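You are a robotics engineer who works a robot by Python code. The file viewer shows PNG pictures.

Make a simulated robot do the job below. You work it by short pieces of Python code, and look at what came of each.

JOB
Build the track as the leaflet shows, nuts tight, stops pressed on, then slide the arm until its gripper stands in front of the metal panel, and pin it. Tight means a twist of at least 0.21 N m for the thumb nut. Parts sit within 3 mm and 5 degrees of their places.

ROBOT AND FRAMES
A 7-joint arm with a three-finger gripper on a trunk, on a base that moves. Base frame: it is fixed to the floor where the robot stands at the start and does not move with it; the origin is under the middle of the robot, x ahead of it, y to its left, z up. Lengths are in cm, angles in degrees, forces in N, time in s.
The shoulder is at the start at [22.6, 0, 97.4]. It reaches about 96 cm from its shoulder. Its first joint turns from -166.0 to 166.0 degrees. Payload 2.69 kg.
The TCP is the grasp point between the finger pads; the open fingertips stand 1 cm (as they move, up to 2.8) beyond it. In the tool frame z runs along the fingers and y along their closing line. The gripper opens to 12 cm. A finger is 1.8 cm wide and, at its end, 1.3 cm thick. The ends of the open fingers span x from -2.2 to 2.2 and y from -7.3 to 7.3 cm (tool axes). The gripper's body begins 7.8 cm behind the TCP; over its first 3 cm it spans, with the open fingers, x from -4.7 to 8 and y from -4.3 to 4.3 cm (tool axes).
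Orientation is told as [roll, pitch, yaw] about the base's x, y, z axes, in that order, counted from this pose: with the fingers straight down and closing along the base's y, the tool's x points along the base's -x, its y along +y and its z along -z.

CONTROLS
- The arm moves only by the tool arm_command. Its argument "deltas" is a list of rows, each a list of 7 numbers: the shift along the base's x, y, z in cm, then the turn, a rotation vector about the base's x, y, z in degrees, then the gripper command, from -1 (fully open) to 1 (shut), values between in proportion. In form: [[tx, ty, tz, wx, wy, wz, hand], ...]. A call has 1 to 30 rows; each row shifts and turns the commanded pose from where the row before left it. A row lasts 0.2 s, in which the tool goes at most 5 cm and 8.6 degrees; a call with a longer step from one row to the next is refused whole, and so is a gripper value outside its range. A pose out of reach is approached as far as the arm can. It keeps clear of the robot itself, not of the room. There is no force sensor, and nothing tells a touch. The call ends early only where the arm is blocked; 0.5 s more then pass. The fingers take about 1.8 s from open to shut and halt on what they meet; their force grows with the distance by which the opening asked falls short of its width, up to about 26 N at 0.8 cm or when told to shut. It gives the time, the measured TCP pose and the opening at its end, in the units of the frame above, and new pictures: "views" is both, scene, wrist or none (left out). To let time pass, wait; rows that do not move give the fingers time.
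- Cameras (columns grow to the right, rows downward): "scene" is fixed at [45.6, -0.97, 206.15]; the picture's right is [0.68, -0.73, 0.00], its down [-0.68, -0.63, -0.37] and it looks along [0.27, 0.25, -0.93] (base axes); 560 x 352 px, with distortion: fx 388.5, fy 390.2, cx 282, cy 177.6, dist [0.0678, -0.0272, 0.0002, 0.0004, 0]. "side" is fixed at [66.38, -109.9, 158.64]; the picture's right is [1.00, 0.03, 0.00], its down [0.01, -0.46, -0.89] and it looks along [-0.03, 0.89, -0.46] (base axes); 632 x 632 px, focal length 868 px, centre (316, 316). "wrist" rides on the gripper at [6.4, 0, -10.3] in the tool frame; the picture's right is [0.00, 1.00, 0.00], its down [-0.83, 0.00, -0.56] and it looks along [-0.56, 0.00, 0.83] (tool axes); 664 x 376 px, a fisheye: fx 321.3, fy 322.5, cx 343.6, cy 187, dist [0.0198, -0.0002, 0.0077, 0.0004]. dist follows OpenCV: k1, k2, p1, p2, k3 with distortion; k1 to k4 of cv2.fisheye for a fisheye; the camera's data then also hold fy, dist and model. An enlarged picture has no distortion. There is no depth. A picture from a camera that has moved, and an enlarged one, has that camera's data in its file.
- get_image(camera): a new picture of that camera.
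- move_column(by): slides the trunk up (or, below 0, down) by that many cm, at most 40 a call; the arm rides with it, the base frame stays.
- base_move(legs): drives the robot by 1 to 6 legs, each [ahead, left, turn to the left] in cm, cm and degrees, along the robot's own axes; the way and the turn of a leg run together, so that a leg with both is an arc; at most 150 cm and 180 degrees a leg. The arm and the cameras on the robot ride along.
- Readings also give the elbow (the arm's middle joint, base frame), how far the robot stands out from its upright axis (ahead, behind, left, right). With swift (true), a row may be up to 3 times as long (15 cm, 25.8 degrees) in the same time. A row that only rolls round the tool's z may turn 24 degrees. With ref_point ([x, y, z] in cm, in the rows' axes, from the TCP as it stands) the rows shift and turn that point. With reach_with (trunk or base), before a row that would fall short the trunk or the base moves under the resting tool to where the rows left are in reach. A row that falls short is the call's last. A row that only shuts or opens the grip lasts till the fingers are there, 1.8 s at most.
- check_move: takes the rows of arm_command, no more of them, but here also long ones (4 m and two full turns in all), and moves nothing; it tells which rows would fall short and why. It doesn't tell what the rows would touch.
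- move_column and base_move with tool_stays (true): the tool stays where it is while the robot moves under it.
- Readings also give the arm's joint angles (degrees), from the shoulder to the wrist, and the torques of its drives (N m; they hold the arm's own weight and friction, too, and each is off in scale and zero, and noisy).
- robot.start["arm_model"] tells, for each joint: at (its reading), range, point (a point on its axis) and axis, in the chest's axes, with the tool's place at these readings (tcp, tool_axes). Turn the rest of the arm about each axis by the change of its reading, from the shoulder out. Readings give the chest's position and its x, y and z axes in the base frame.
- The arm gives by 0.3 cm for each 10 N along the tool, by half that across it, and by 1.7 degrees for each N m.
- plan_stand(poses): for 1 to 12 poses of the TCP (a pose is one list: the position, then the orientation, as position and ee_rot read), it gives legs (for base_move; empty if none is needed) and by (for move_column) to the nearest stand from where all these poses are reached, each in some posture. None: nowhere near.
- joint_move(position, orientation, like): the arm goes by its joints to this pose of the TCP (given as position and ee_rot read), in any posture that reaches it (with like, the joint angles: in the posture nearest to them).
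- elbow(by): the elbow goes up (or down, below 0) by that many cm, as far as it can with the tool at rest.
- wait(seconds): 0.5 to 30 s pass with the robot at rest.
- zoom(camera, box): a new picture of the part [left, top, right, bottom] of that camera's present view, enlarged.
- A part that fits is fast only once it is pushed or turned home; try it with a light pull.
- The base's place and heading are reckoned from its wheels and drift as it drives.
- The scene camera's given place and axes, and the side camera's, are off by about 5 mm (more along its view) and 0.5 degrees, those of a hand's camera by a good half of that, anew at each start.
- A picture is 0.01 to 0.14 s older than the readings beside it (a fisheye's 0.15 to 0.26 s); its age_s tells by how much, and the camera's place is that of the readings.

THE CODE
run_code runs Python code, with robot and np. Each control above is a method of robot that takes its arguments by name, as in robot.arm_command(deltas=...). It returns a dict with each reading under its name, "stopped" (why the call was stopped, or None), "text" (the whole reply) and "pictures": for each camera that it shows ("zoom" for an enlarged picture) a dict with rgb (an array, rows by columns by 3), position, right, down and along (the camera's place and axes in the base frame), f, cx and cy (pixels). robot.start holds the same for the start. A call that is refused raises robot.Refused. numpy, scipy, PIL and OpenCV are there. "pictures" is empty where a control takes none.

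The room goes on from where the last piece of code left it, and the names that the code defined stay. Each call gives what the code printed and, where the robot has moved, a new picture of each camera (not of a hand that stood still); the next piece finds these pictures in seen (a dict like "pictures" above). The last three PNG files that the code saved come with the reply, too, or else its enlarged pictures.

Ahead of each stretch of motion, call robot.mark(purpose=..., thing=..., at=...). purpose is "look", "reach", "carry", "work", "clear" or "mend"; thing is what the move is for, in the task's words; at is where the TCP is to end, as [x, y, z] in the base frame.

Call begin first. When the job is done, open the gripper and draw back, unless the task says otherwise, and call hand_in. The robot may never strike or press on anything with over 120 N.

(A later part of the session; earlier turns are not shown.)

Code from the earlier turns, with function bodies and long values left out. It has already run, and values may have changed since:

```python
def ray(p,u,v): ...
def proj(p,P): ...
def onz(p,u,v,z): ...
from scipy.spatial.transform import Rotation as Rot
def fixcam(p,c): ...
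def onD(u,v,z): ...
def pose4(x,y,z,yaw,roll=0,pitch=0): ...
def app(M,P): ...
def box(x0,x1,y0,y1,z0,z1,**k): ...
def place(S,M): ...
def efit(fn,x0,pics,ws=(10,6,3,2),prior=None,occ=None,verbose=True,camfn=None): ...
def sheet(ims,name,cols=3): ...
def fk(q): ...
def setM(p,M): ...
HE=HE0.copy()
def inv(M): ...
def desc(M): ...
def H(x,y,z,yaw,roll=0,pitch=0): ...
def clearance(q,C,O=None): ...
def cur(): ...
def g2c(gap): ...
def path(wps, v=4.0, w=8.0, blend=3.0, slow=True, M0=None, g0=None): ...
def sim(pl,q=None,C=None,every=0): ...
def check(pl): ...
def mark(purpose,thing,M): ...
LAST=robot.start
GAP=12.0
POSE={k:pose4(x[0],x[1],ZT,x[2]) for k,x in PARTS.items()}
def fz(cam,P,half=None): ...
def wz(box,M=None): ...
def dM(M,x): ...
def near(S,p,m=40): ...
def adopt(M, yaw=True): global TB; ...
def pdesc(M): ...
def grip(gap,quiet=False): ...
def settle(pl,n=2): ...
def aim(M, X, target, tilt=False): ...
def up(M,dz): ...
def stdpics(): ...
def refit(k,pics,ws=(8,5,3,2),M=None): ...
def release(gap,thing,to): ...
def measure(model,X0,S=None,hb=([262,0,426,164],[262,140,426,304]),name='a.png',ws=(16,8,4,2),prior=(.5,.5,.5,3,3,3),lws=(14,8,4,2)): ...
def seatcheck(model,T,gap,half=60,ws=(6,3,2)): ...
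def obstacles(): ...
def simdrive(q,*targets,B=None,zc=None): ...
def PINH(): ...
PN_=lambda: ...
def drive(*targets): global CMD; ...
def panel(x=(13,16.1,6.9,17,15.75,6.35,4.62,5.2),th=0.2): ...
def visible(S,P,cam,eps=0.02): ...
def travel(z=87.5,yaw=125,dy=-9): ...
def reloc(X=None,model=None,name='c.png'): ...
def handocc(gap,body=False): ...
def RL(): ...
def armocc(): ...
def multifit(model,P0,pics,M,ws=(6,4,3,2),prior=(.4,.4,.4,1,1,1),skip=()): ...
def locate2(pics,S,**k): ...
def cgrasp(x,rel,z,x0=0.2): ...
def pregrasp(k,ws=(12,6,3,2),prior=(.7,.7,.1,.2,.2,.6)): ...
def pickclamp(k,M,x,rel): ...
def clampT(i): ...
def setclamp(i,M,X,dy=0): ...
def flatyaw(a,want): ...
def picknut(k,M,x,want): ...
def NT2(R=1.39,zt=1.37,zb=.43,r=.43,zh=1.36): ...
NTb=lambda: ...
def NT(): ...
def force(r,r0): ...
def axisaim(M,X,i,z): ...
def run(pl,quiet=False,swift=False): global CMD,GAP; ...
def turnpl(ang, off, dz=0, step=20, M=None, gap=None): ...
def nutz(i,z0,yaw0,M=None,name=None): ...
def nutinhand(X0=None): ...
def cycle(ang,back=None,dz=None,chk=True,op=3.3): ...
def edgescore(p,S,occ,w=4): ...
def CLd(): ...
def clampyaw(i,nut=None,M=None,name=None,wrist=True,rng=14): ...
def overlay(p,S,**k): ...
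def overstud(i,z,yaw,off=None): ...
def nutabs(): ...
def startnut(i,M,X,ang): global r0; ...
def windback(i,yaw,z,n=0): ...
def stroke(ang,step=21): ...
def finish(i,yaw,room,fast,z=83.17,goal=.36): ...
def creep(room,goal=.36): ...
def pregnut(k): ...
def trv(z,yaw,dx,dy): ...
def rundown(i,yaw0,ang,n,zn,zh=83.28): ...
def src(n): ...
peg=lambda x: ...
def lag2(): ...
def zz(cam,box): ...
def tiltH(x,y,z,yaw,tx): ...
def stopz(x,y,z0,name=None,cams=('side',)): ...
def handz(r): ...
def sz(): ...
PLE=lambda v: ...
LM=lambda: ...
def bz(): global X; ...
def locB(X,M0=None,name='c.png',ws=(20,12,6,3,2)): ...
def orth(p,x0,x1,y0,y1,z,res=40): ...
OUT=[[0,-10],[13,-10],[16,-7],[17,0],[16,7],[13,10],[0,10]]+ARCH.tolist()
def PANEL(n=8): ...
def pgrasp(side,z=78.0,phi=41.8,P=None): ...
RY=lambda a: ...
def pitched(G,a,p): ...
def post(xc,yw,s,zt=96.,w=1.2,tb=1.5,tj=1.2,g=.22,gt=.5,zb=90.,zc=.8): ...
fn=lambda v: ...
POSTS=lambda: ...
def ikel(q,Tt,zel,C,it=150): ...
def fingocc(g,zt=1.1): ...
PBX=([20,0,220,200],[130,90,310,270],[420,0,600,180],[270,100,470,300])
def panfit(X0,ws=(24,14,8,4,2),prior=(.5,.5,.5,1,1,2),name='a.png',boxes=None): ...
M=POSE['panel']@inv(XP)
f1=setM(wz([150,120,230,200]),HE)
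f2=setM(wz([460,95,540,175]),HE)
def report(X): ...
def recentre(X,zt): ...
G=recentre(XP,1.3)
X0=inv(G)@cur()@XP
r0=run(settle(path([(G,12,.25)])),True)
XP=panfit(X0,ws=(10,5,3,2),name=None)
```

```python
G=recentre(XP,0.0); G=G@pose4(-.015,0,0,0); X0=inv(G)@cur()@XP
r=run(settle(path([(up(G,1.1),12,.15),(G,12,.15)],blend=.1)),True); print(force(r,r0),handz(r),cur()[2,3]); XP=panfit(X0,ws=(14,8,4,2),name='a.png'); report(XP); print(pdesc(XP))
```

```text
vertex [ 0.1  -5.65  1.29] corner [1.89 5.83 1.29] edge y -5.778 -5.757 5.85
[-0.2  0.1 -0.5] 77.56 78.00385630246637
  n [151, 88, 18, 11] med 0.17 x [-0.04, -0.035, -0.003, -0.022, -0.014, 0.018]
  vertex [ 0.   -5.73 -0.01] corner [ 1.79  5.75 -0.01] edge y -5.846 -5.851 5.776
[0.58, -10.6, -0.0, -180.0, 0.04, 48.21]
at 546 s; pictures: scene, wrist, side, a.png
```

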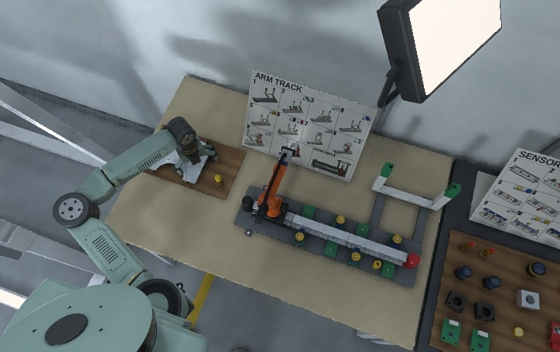

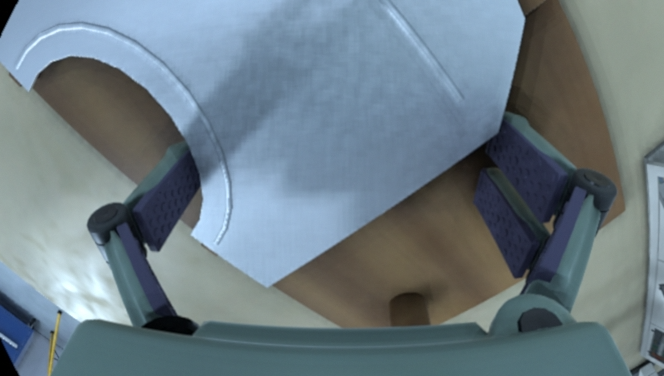

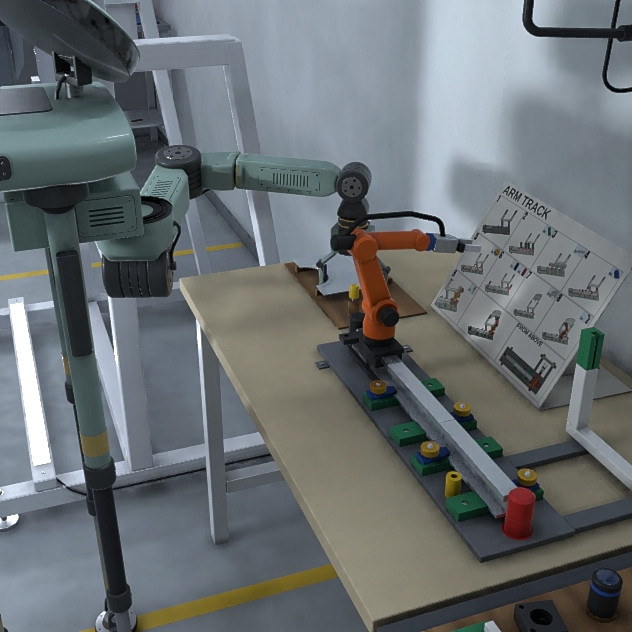

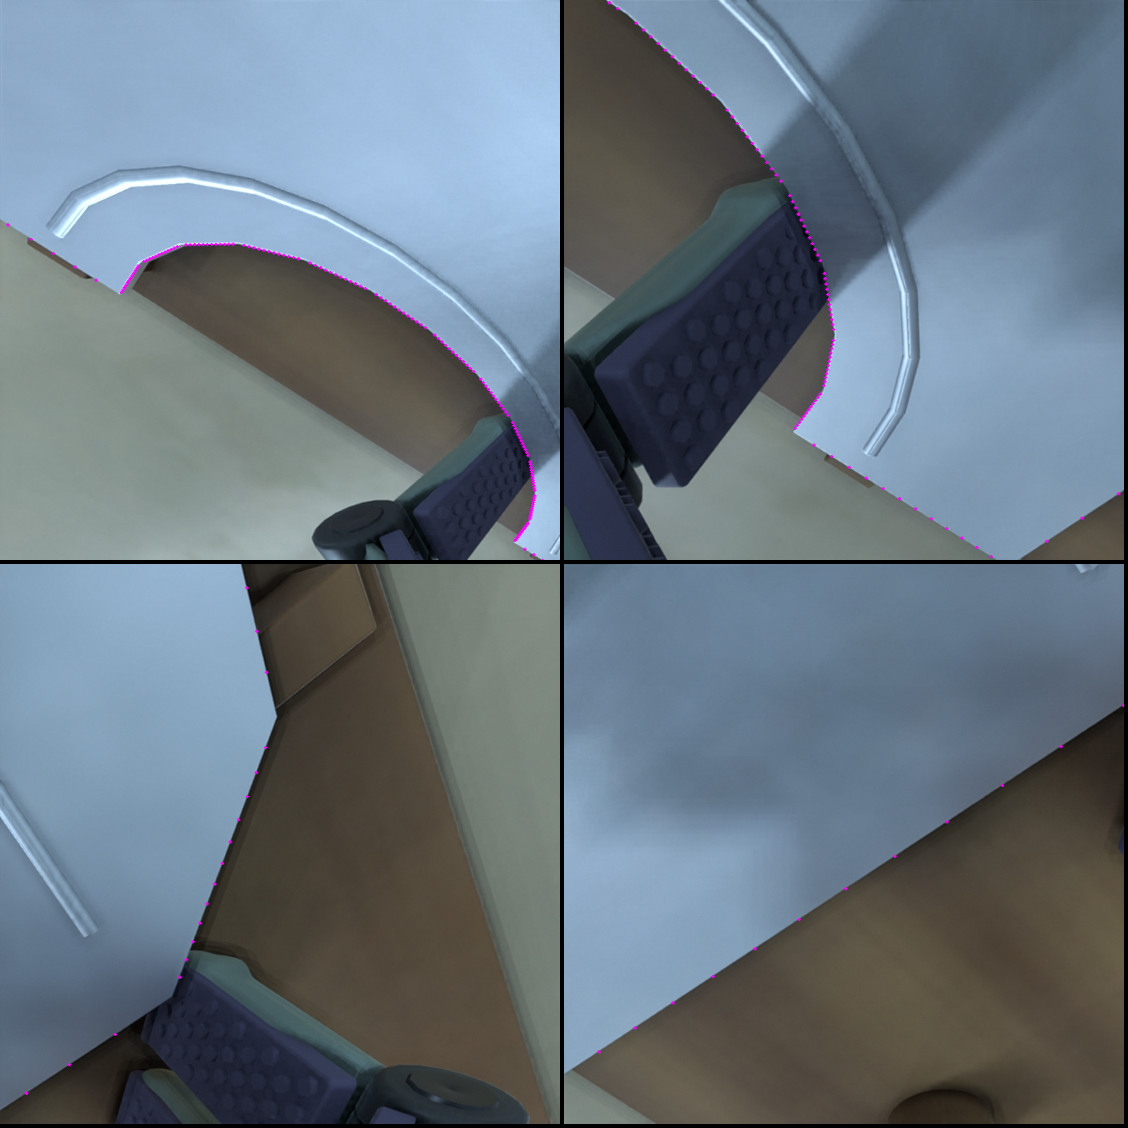

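```python
r=run(settle([(cur(),10.4)],2),True); print('gap',r['finger_gap'],force(r,r0)); XP=panfit(XP,ws=(14,8,4,2),name=None); report(XP); print(pdesc(XP)); r1=r
assert r['finger_gap']>11.1
mark('carry','metal panel',[21.47,-37.2,97.6]); Gg=cur().copy()
r=run(settle(path([(up(Gg,1.2),None,.2)]),2),True); print('gap',r['finger_gap'],force(r,r0),r['joint torques'],r0['joint torques'])
XP2=panfit(XP,ws=(30,20,12,6,3,2),prior=(.5,.5,.5,5,5,2),name='a.png'); report(XP2); print(pdesc(XP2))
sheet([fz('side',[6,50,78],70)['rgb']],'b.png',1)
```

```text
gap 10.6 [-0.9  0.5  4.5]
  n [103, 40, 13, 7] med 0.19 x [-0.216, -0.376, 0.181, -0.518, 0.324, -0.563]
  vertex [-0.16 -6.1   0.13] corner [1.73 5.36 0.01] edge y -6.188 -6.255 5.385
[0.36, -10.98, 0.18, 179.89, 0.64, 47.64]
Traceback (most recent call last):
  File "code151", line 2, in <module>
    assert r['finger_gap']>11.1
           ^^^^^^^^^^^^^^^^^^^^
AssertionError
at 547 s; pictures: scene, wrist, side, 1262_zoom.png, 1263_zoom.png, 1264_zoom.png
```

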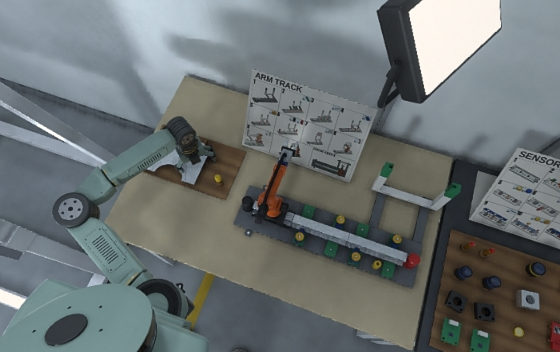

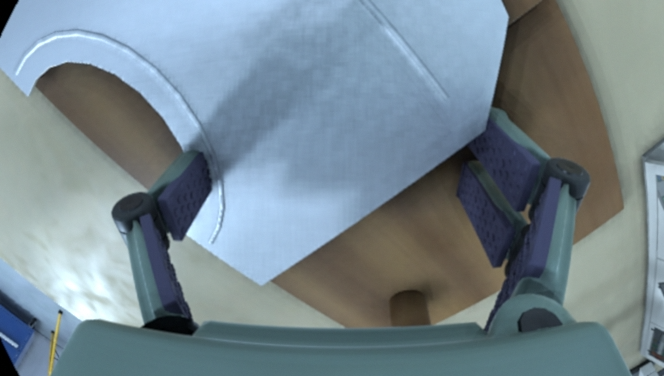

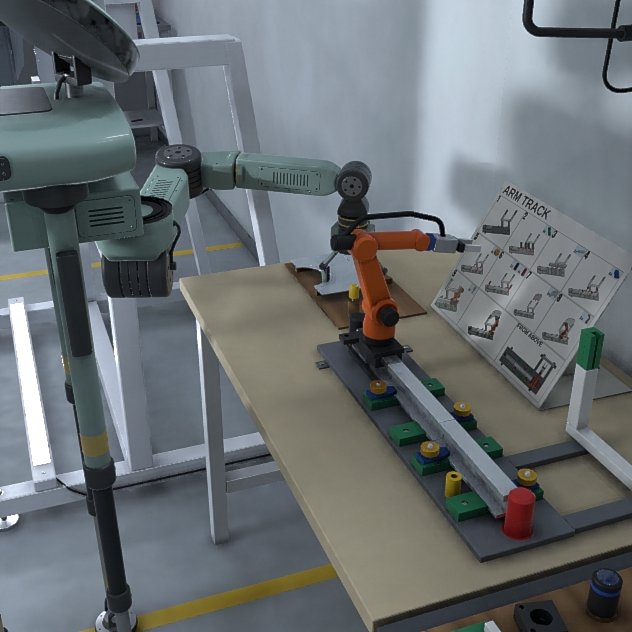

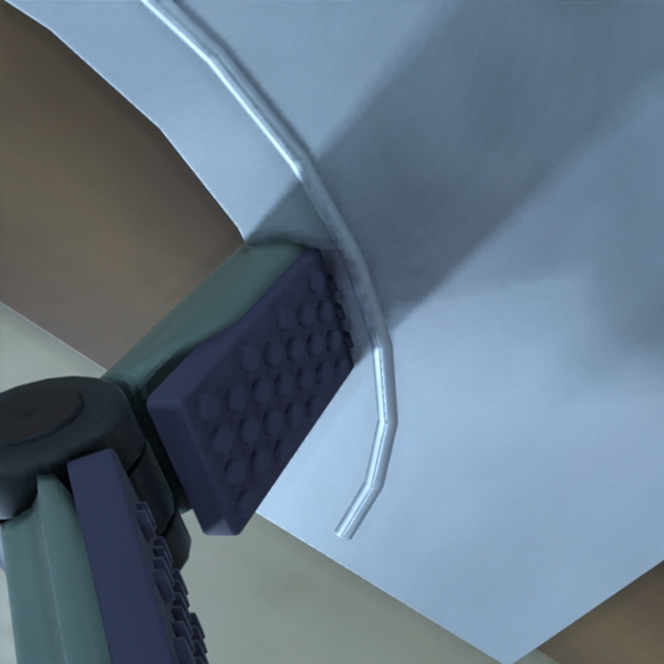

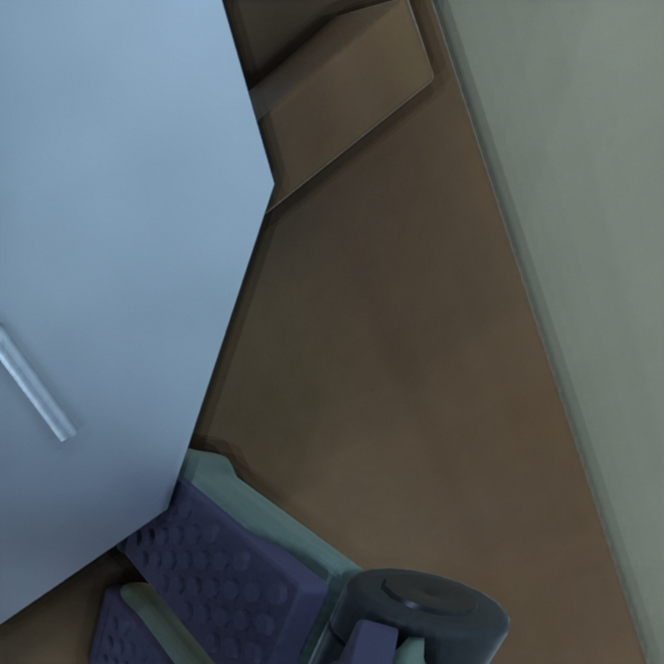

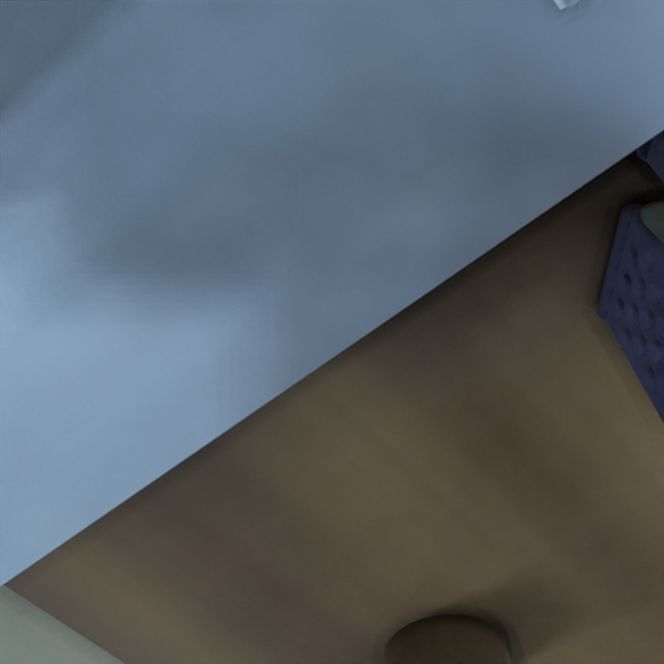

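```python
Mp=up(cur(),.15)@XP   # panel where it lies now
Pn=POSE['panel'].copy(); phi=40.0
d=np.array([np.cos(np.radians(phi)),-np.sin(np.radians(phi))]); c=np.array([4.0,-4.49])+d*5.22
# the panel was pushed about 0.4 cm along the closing line
sh=cur()[:3,1]*(-.36); Pn[:2,3]+=sh[:2]; w=app(Pn,[c[0],c[1],0]); G=H(w[0],w[1],78.62,pdesc(Pn)[5]-phi-90); print(desc(G),desc(cur()))
mark('mend','metal panel',G)
r=run(settle([(up(cur(),.1),11.2),(G,11.2)],2),True); print(r['finger_gap'],force(r,r0))
XP=panfit(inv(G)@Pn,ws=(24,14,8,4,2),name=None); report(XP); print(pdesc(XP))
def edges(X,g): 
    I=inv(X); z=X[2,3]; print('  finger edges in panel',[app(I,p)[:2].round(2).tolist() for p in([.92,-g/2,z],[-.92,-g/2,z],[2.2,g/2,z],[.4,g/2,z])])
edges(XP,r['finger_gap']); edges(XP,10.4)
```

```text
[8.79, 43.54, 78.62, 0.0, 0.0, -130.16] [8.62, 43.67, 78.0, 0.0, 0.0, -131.96]
11.19 [-0.2 -0.2  0.3]
  n [107, 41, 17, 12] med 0.13 x [-0.299, -0.018, 0.006, -0.212, -0.015, -1.427]
  vertex [-0.03 -6.32  0.61] corner [1.67 5.18 0.57] edge y -6.435 -6.438 5.209
[0.57, -11.19, 0.63, 179.85, 0.15, 48.58]
  finger edges in panel [[4.43, -3.44], [3.21, -4.82], [13.66, -9.88], [12.47, -11.23]]
  finger edges in panel [[4.72, -3.7], [3.5, -5.08], [13.37, -9.62], [12.18, -10.97]]
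at 548 s; pictures: scene, wrist, side, 1268_zoom.png, 1269_zoom.png, 1270_zoom.png
```

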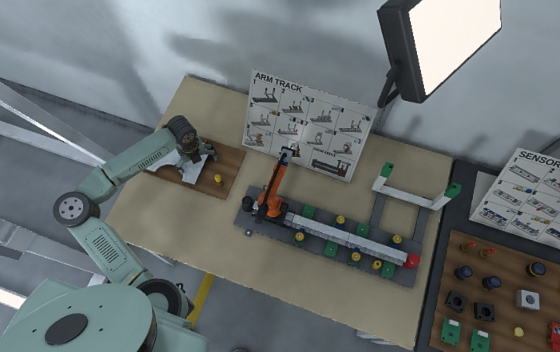

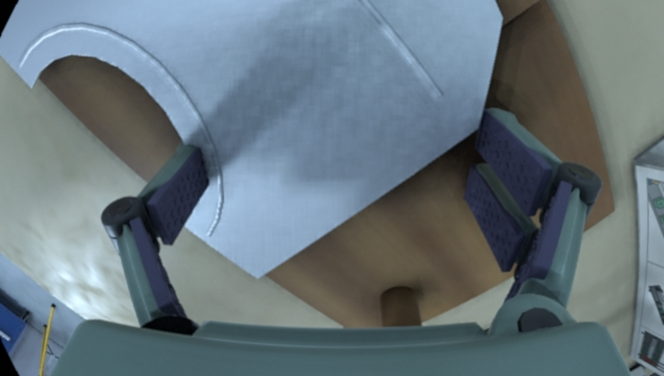

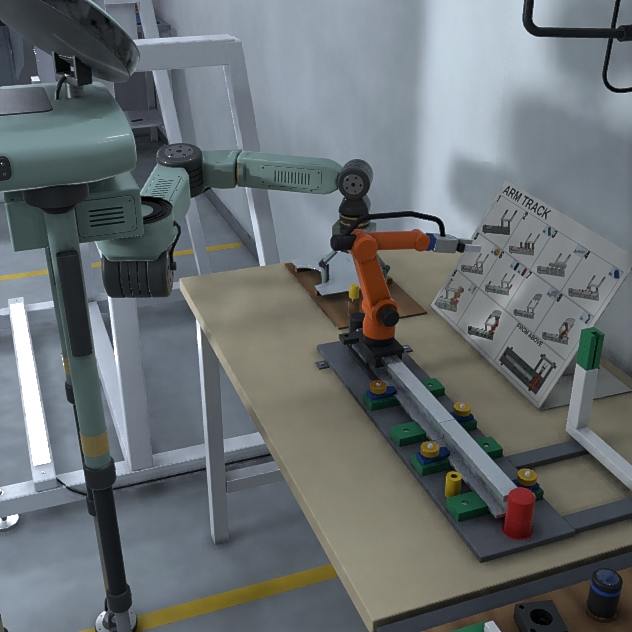

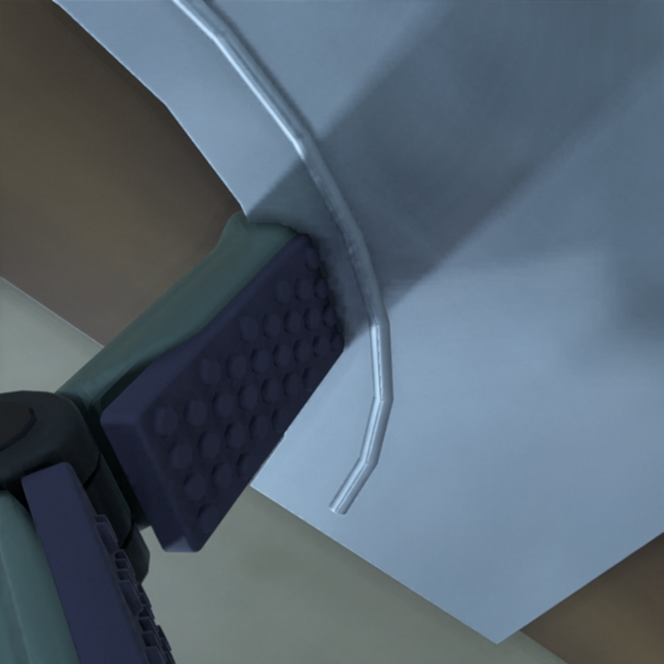

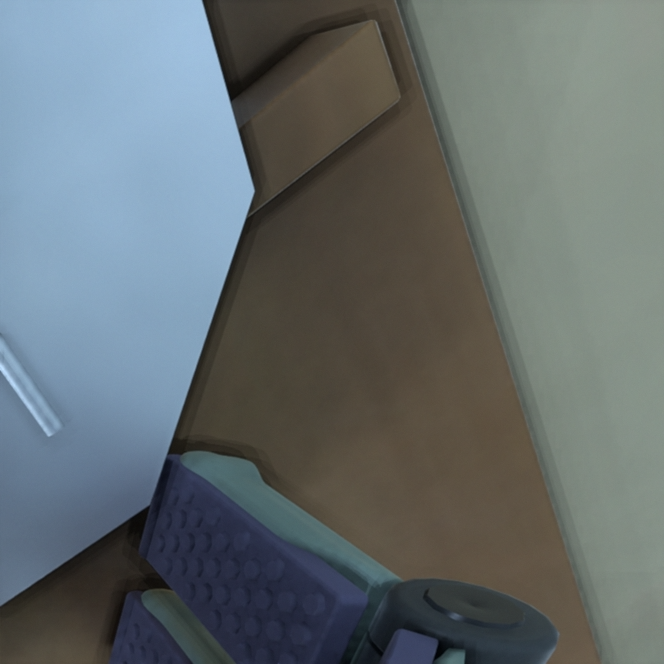

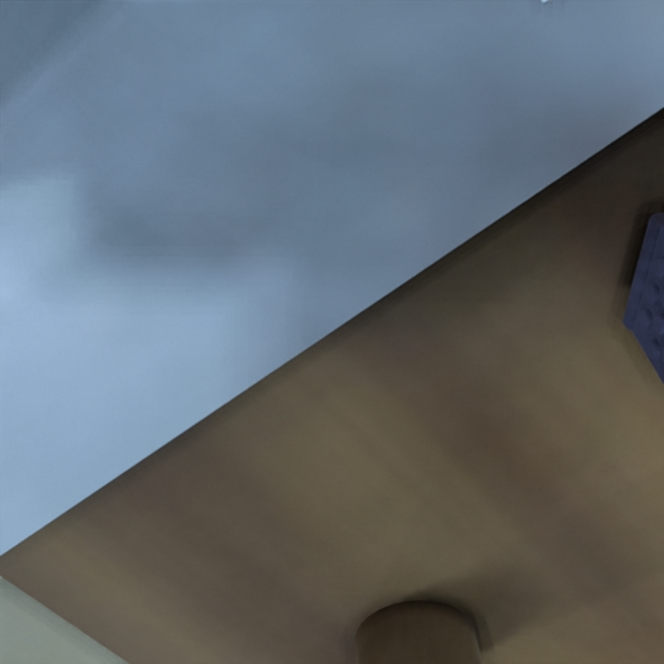

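```python
G=cur()@pose4(-.18,0,0,0); X0=inv(G)@cur()@XP
r=run(settle([(G,11.2),(G,11.2),(G,9.3)],2),True); print('gap',r['finger_gap'],force(r,r0))
XP=panfit(X0,ws=(24,14,8,4,2),name='a.png'); report(XP); print(pdesc(XP)); edges(XP,r['finger_gap']); r1=r
```

```text
gap 10.55 [-0.9 -0.1  3.1]
  n [107, 41, 16, 12] med 0.15 x [-0.476, 0.113, 0.106, 0.094, -0.073, -1.439]
  vertex [-0.21 -6.19  0.72] corner [1.79 5.26 0.7 ] edge y -6.267 -6.362 5.272
[0.27, -11.07, 0.73, 179.86, 0.03, 47.14]
  finger edges in panel [[4.69, -3.47], [3.44, -4.82], [13.29, -9.71], [12.07, -11.03]]
at 549 s; pictures: scene, wrist, side, a.png
```

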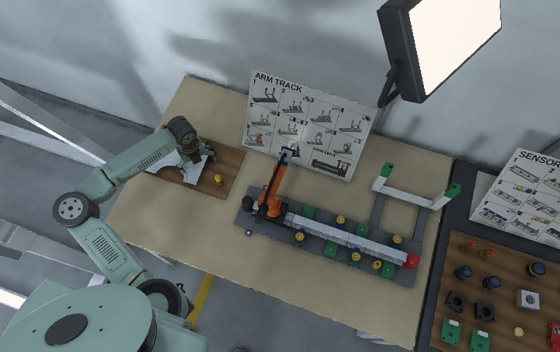

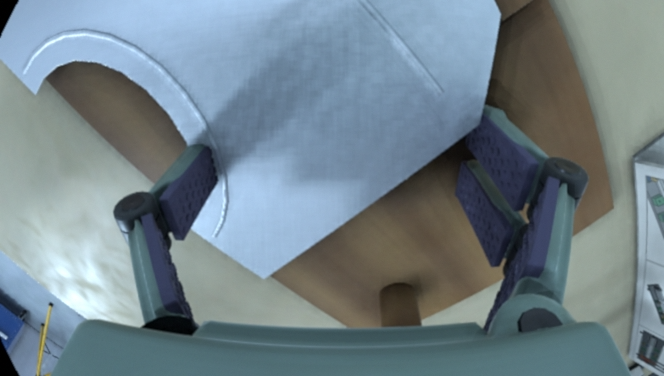

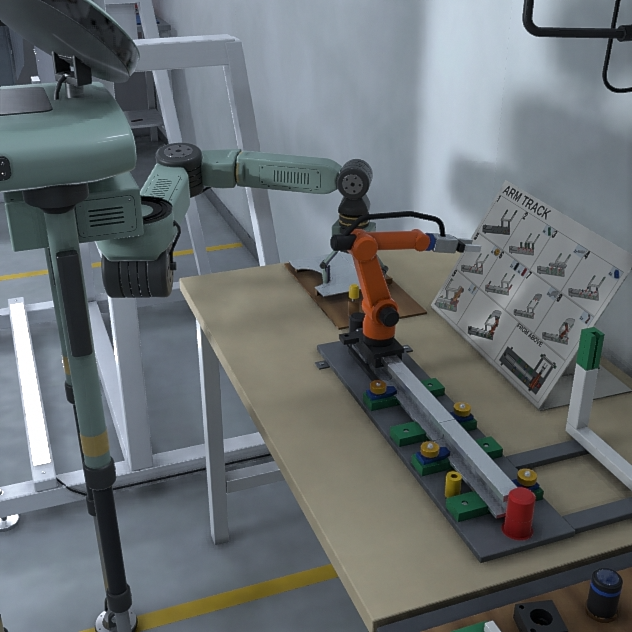

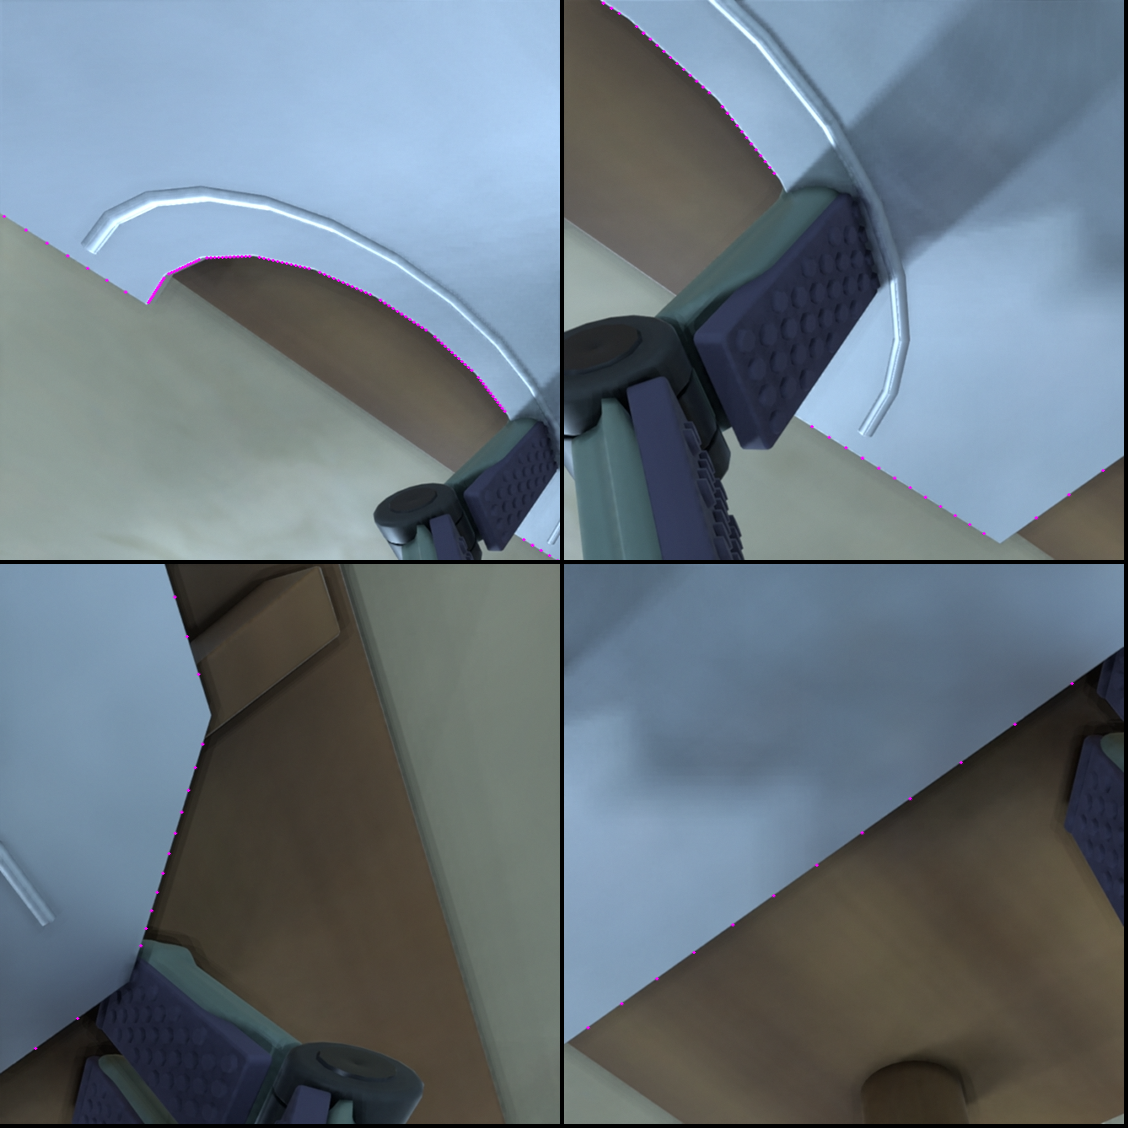

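```python
mark('carry','metal panel',[21.47,-37.2,97.6]); Gg=cur().copy()
r=run(settle(path([(up(Gg,1.3),None,.2)]),2),True); print('gap',r['finger_gap'],force(r,r0),r['joint torques'],r0['joint torques'])
XP2=panfit(XP,ws=(30,20,12,6,3,2),prior=(.5,.5,.5,5,5,2),name='a.png'); report(XP2); print(pdesc(XP2)); edges(XP2,r['finger_gap'])
sheet([fz('side',[6,50,78],70)['rgb']],'b.png',1)
```

```text
gap 10.55 [-0.4 -0.3 -1.5] [0.14, 16.59, -10.78, -0.73, 0.11, -0.04, -0.03] [0.12, 15.87, -10.27, -0.83, -0.04, 0.0, 0.04]
  n [107, 41, 16, 12] med 0.15 x [0.001, -0.003, 0.007, -0.03, -0.146, -0.005]
  vertex [-0.21 -6.19  0.73] corner [1.79 5.25 0.71] edge y -6.27 -6.365 5.268
[0.28, -11.08, 0.74, 179.73, -0.05, 47.13]
  finger edges in panel [[4.69, -3.48], [3.44, -4.82], [13.29, -9.71], [12.07, -11.03]]
at 552 s; pictures: scene, wrist, side, a.png, b.png
```

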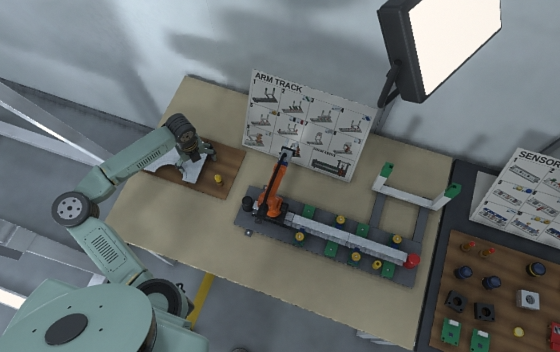

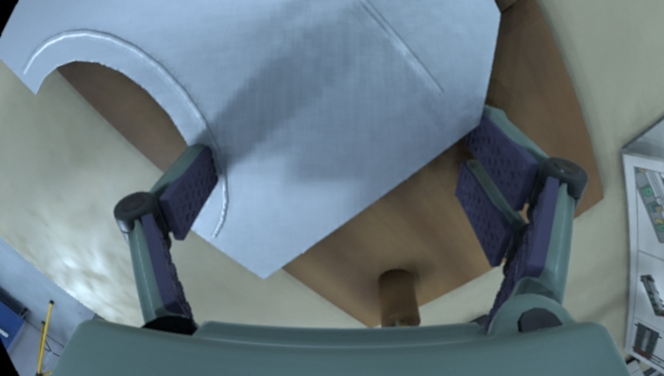

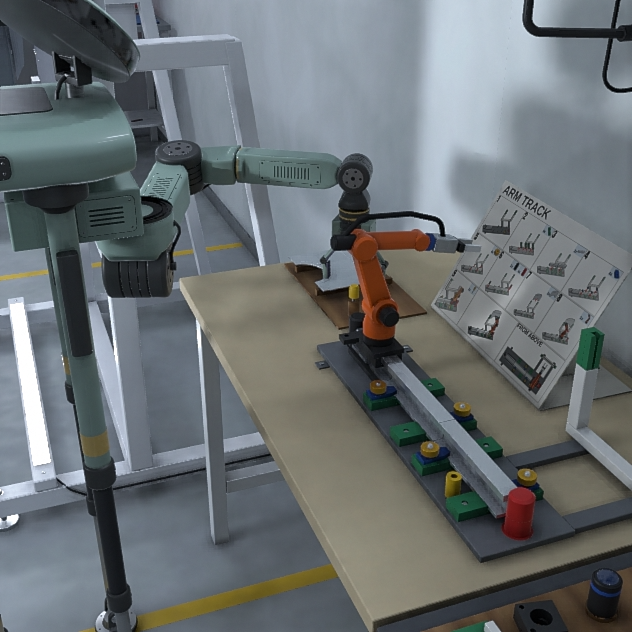

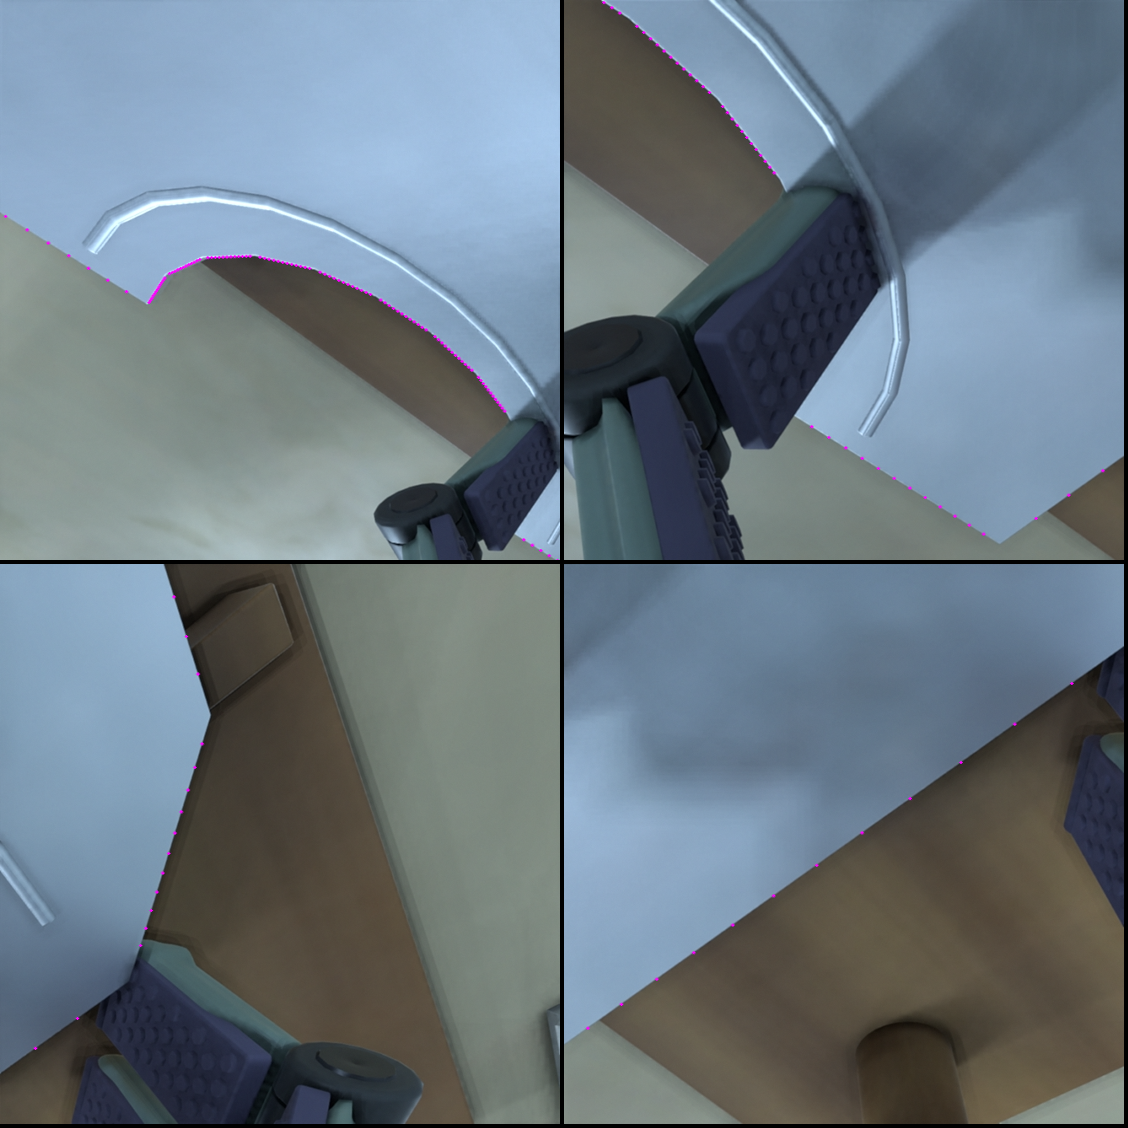

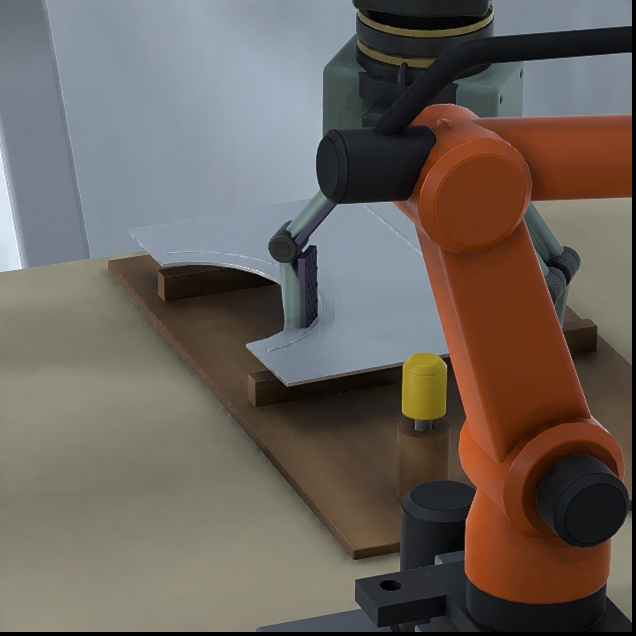

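```python
XP=XP2; PAN_LEFT=POSE.pop('panel')
l1=fixcam(robot.zoom(camera='scene',box=[360,0,520,130])['pictures']['zoom'],'scene') if False else None
a=fz('scene',[30,-15,125],75); b=fz('side',[30,-15,122],110); sheet([a['rgb'],b['rgb']],'a.png',2); LA,LB=a,b
def PU(x,y,z):
    P=np.eye(4); P[:3,:3]=np.array([[0,0,-1],[0,1,0],[1,0,0.]]); P[:3,3]=[x,y,z]; return P
def Gup(x,y,z): return PU(x,y,z)@inv(XP)
print(desc(Gup(21.375,-29.69,90.07)))
```

```text
[20.66, -37.43, 98.0, 90.06, 42.87, -89.69]
at 552 s; pictures: a.png
```

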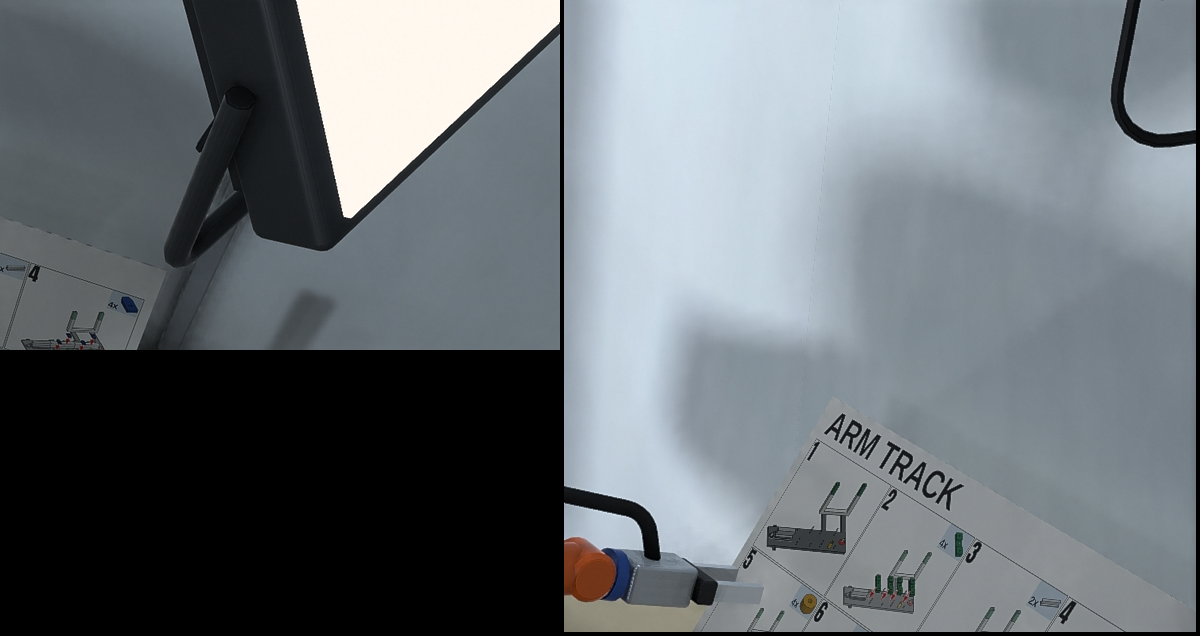

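```python
def tri2(p1,u1,p2,u2):
    A=[];bb=[]
    for p,u in((p1,u1),(p2,u2)):
        d=np.array(ray(p,*u)).reshape(-1)[-3:]; d=d/np.linalg.norm(d); Q=np.eye(3)-np.outer(d,d); A.append(Q); bb.append(Q@p['position'])
    x,res,_,_=np.linalg.lstsq(np.vstack(A),np.concatenate(bb),rcond=None); return x.round(1),np.sqrt(res).round(2)
c=fz('side',[19,-10,142],70); sheet([c['rgb']],'a.png',1)
# the bracket's corner is at (533,27) in the plain side picture
uv=proj(c,np.array([onD(533,27,140)]) if False else np.array([[19,-10,142.]])); print(uv)
for z in(130,135,140,145,150,155): print(z,onz(LA,178,255,z).round(1),proj(c,np.array([onz(LA,178,255,z)])).round(0), onz(LA,325,248,z+10).round(1))
```

```text
[[417.12  32.48]]
130 [ 18.1  -9.8 130. ] [[336. 432.]] [ 14.2 -16.4 140. ]
135 [ 14.6  -9.5 135. ] [[256. 276.]] [ 10.4 -15.6 145. ]
140 [ 11.1  -9.2 140. ] [[172. 112.]] [  6.7 -14.8 150. ]
145 [  7.6  -8.9 145. ] [[ 83. -61.]] [  3.  -13.9 155. ]
150 [  4.1  -8.6 150. ] [[ -10. -245.]] [ -0.7 -13.1 160. ]
155 [  0.6  -8.4 155. ] [[-109. -439.]] [ -4.5 -12.3 165. ]
at 552 s; pictures: a.png
```

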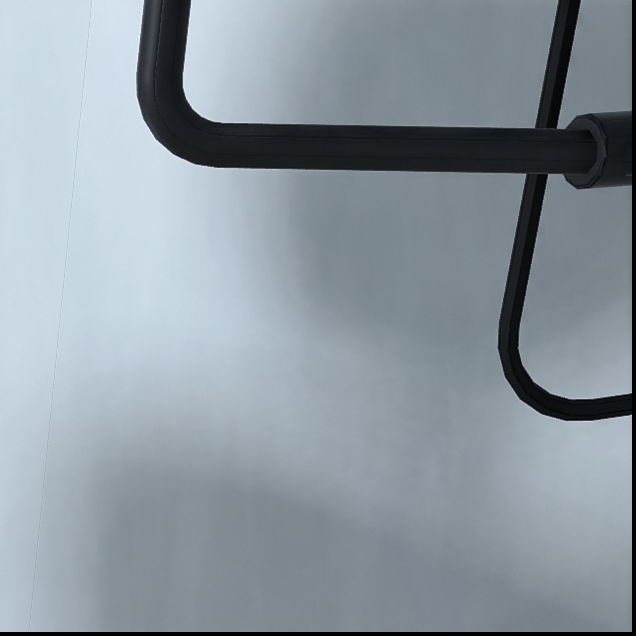

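```python
PP=np.array([[p[0],p[1],0] for p in OUT[:7]],float)
def ext_(M): P=app(M@XP,PP); return P.min(0).round(0),P.max(0).round(0)
Gg=cur().copy(); Rf=Gup(0,0,0)
def blendR(t,p):
    rv_=Rot.from_matrix(Rf[:3,:3]@Gg[:3,:3].T).as_rotvec(); N=np.eye(4); N[:3,:3]=Rot.from_rotvec(rv_*t).as_matrix()@Gg[:3,:3]; N[:3,3]=p; return N
plU=path([(up(Gg,4),None,.7),(blendR(.4,[12,44,99]),None),(blendR(1,[14,44,121]),None)],v=3.2,w=7); qU=sim(plU); check(plU)
for k in range(0,len(plU),2): print(k,*ext_(plU[k][0]))
for b in[(-78,-42),(-80,-36)]:
    C=simdrive(qU,(*b,0)); Tg=Gup(16,-29.69,102)
    q,e=ikel(np.array([-53,99,91,94,-5,-41,40.]),inv(C)@Tg,106,C); print(b,qU.round(0),q.round(0),e)
    for t in np.linspace(0,1,9):
        qq=qU+(q-qU)*t; Mq=C@fk(qq)[0]; print('  ',Mq[:3,3].round(0),Mq[:3,2].round(2),*ext_(Mq),clearance(qq,C))
    pl=path([(Gup(21.375,-29.69,97.5),None),(Gup(21.375,-29.69,90),None)],M0=Tg); q2=sim(pl,q,C)
```

```text
sim rows 21 q [-88.  96.  53. 120. 125.  48. -98.] elbow [-35.  62. 103.] err 0.0 worst (15.8, 'elbow', 'rack', 19) end (15.8, 'elbow', 'rack')
 check: every row is in reach
0 [-0. 41. 79.] [17. 61. 79.]
2 [-0. 41. 81.] [17. 61. 81.]
4 [-0. 41. 82.] [17. 61. 82.]
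6 [ 0. 41. 84.] [18. 61. 84.]
8 [ 2. 41. 87.] [19. 62. 92.]
10 [ 4. 41. 91.] [ 19.  62. 100.]
12 [ 6. 42. 95.] [ 19.  62. 107.]
14 [  9.  42. 100.] [ 18.  62. 114.]
16 [ 11.  42. 105.] [ 17.  62. 120.]
18 [ 13.  42. 110.] [ 16.  62. 127.]
20 [ 15.  42. 113.] [ 15.  62. 130.]
 drive worst (7.4, 'hand', 'model', array([-69.,  -5.,  -0.])) hand [-2.53, -24.17, 121.0, 90.06, 42.87, -89.34]
(-78, -42) [-88.  96.  53. 120. 125.  48. -98.] [-60. 104.  81. 105. -20. -48.  49.] 1.6353255665825777e-14
   [ -3. -24. 121.] [1.   0.01 0.  ] [ -2. -26. 113.] [ -2.  -6. 130.] (33.2, 'hand', 'model')
   [ -1. -33. 119.] [ 0.95 -0.31 -0.06] [ -1. -36. 110.] [  6. -16. 128.] (31.9, 'fore', 'model')
   [ -1. -40. 119.] [ 0.84 -0.55 -0.01] [ -2. -43. 110.] [ 10. -25. 128.] (30.4, 'fore', 'model')
   [ -1. -44. 120.] [ 0.73 -0.67  0.13] [ -3. -47. 112.] [ 13. -31. 130.] (29.2, 'fore', 'model')
   [  1. -46. 123.] [ 0.69 -0.66  0.28] [ -2. -49. 115.] [ 15. -32. 132.] (28.3, 'fore', 'model')
   [  4. -45. 124.] [ 0.74 -0.55  0.39] [  1. -49. 117.] [ 17. -30. 132.] (27.7, 'fore', 'model')
   [  8. -43. 122.] [ 0.84 -0.38  0.39] [  6. -47. 114.] [ 19. -26. 130.] (24.5, 'hand', 'posts')
   [ 13. -40. 117.] [ 0.95 -0.18  0.25] [ 12. -43. 108.] [ 19. -22. 126.] (19.8, 'hand', 'posts')
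   [ 15. -37. 110.] [1. 0. 0.] [ 16. -40. 102.] [ 16. -20. 119.] (15.4, 'hand', 'posts')
 sim rows 6 q [-54.  90.  88.  97.  -2. -44.  45.] elbow [-31. -15.  97.] err 0.0 worst (6.9, 'hand', 'posts', 5) end (6.9, 'hand', 'posts')
 drive worst (7.5, 'hand', 'model', array([-71.,  -7.,  -0.])) hand [-4.53, -18.17, 121.0, 90.06, 42.87, -89.34]
(-80, -36) [-88.  96.  53. 120. 125.  48. -98.] [-51. 104.  82. 102. -19. -53.  49.] 2.1567936487718862e-13
   [ -5. -18. 121.] [1.   0.01 0.  ] [ -4. -20. 113.] [ -4.  -0. 130.] (28.4, 'hand', 'model')
   [ -3. -28. 119.] [ 0.94 -0.33 -0.05] [ -3. -30. 111.] [  4. -11. 128.] (29.8, 'fore', 'model')
   [ -2. -35. 119.] [ 0.82 -0.58  0.02] [ -3. -38. 111.] [  9. -21. 129.] (28.0, 'fore', 'model')
   [ -2. -40. 121.] [ 0.7  -0.69  0.16] [ -4. -43. 113.] [ 12. -28. 131.] (26.3, 'fore', 'model')
   [ -0. -42. 124.] [ 0.66 -0.67  0.33] [ -3. -46. 116.] [ 15. -29. 133.] (25.0, 'fore', 'model')
   [  3. -42. 125.] [ 0.71 -0.55  0.43] [  1. -46. 118.] [ 17. -27. 133.] (24.4, 'fore', 'model')
   [  8. -40. 123.] [ 0.83 -0.37  0.42] [  6. -45. 114.] [ 19. -24. 131.] (24.3, 'fore', 'model')
   [ 13. -39. 118.] [ 0.95 -0.18  0.27] [ 11. -42. 108.] [ 19. -21. 126.] (19.9, 'hand', 'posts')
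   [ 15. -37. 110.] [1. 0. 0.] [ 16. -40. 102.] [ 16. -20. 119.] (15.4, 'hand', 'posts')
 sim rows 6 q [-45.  91.  90.  93.  -1. -48.  43.] elbow [-30. -13.  98.] err 0.0 worst (6.9, 'hand', 'posts', 5) end (6.9, 'hand', 'posts')
at 552 s; pictures: scene, wrist, side
```

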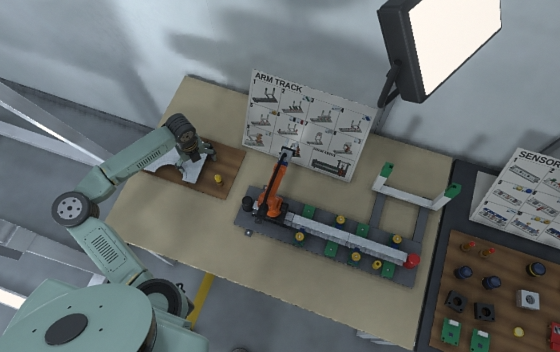

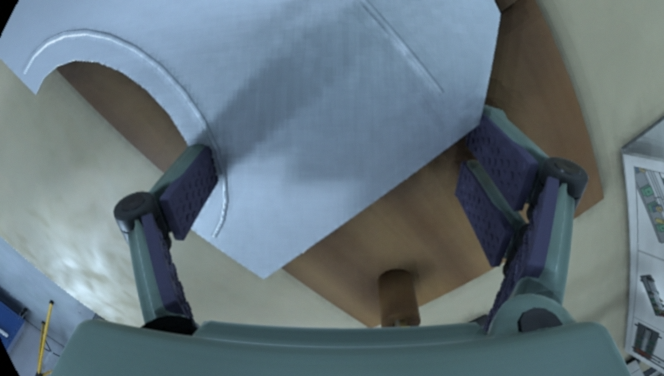

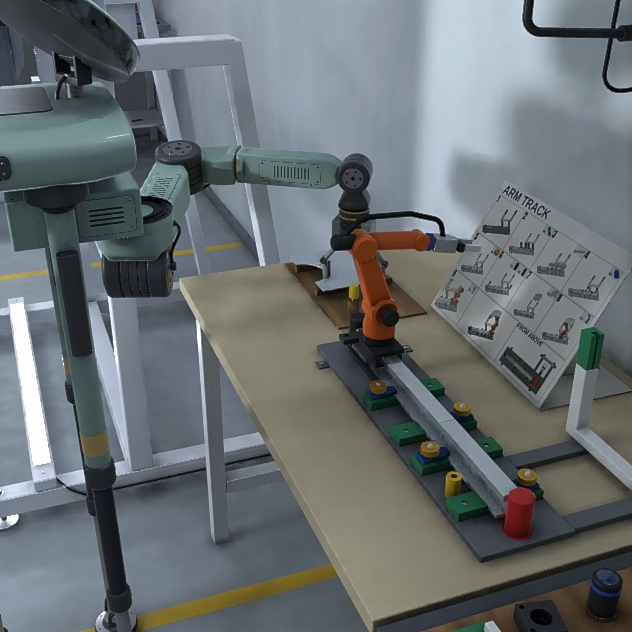

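```python
mark('carry','metal panel',[20.66,-37.43,98.0]); r=run(settle(plU))
XP2=panfit(XP,ws=(30,20,12,6,3,2),prior=(.5,.5,.5,5,5,2),name='a.png'); print(pdesc(XP),pdesc(XP2)); edges(XP2,r['finger_gap'])
q=np.array(LAST['joint angles']); C=simdrive(q,(-78,-42,0))
```

```text
t 556.3 stop None read [14.02, 44.03, 120.51, 89.9, 42.7, -89.95] cmd [14.0, 44.0, 121.0, 90.06, 42.87, -89.69] gap 10.55 
  q [-87.3, 94.4, 52.2, 120.7, 125.9, 49.5, -97.4] tq [-0.27, 14.17, -10.44, -1.79, 1.17, -1.21, 0.05] elbow [-34.  62. 102.] chestz 97.37 (15.7, 'elbow', 'rack')
  n [103, 36, 16, 12] med 0.2 x [0.022, -0.006, -0.006, 0.109, -0.524, 0.107]
[0.28, -11.08, 0.74, 179.73, -0.05, 47.13] [0.3, -11.08, 0.74, 179.42, -0.48, 47.24]
  finger edges in panel [[4.69, -3.49], [3.44, -4.84], [13.3, -9.71], [12.08, -11.03]]
 drive worst (7.0, 'hand', 'model', array([-69.,  -5.,  -0.])) hand [-2.44, -24.38, 120.61, 89.92, 42.78, -89.77]
at 556 s; pictures: scene, wrist, side, a.png
```

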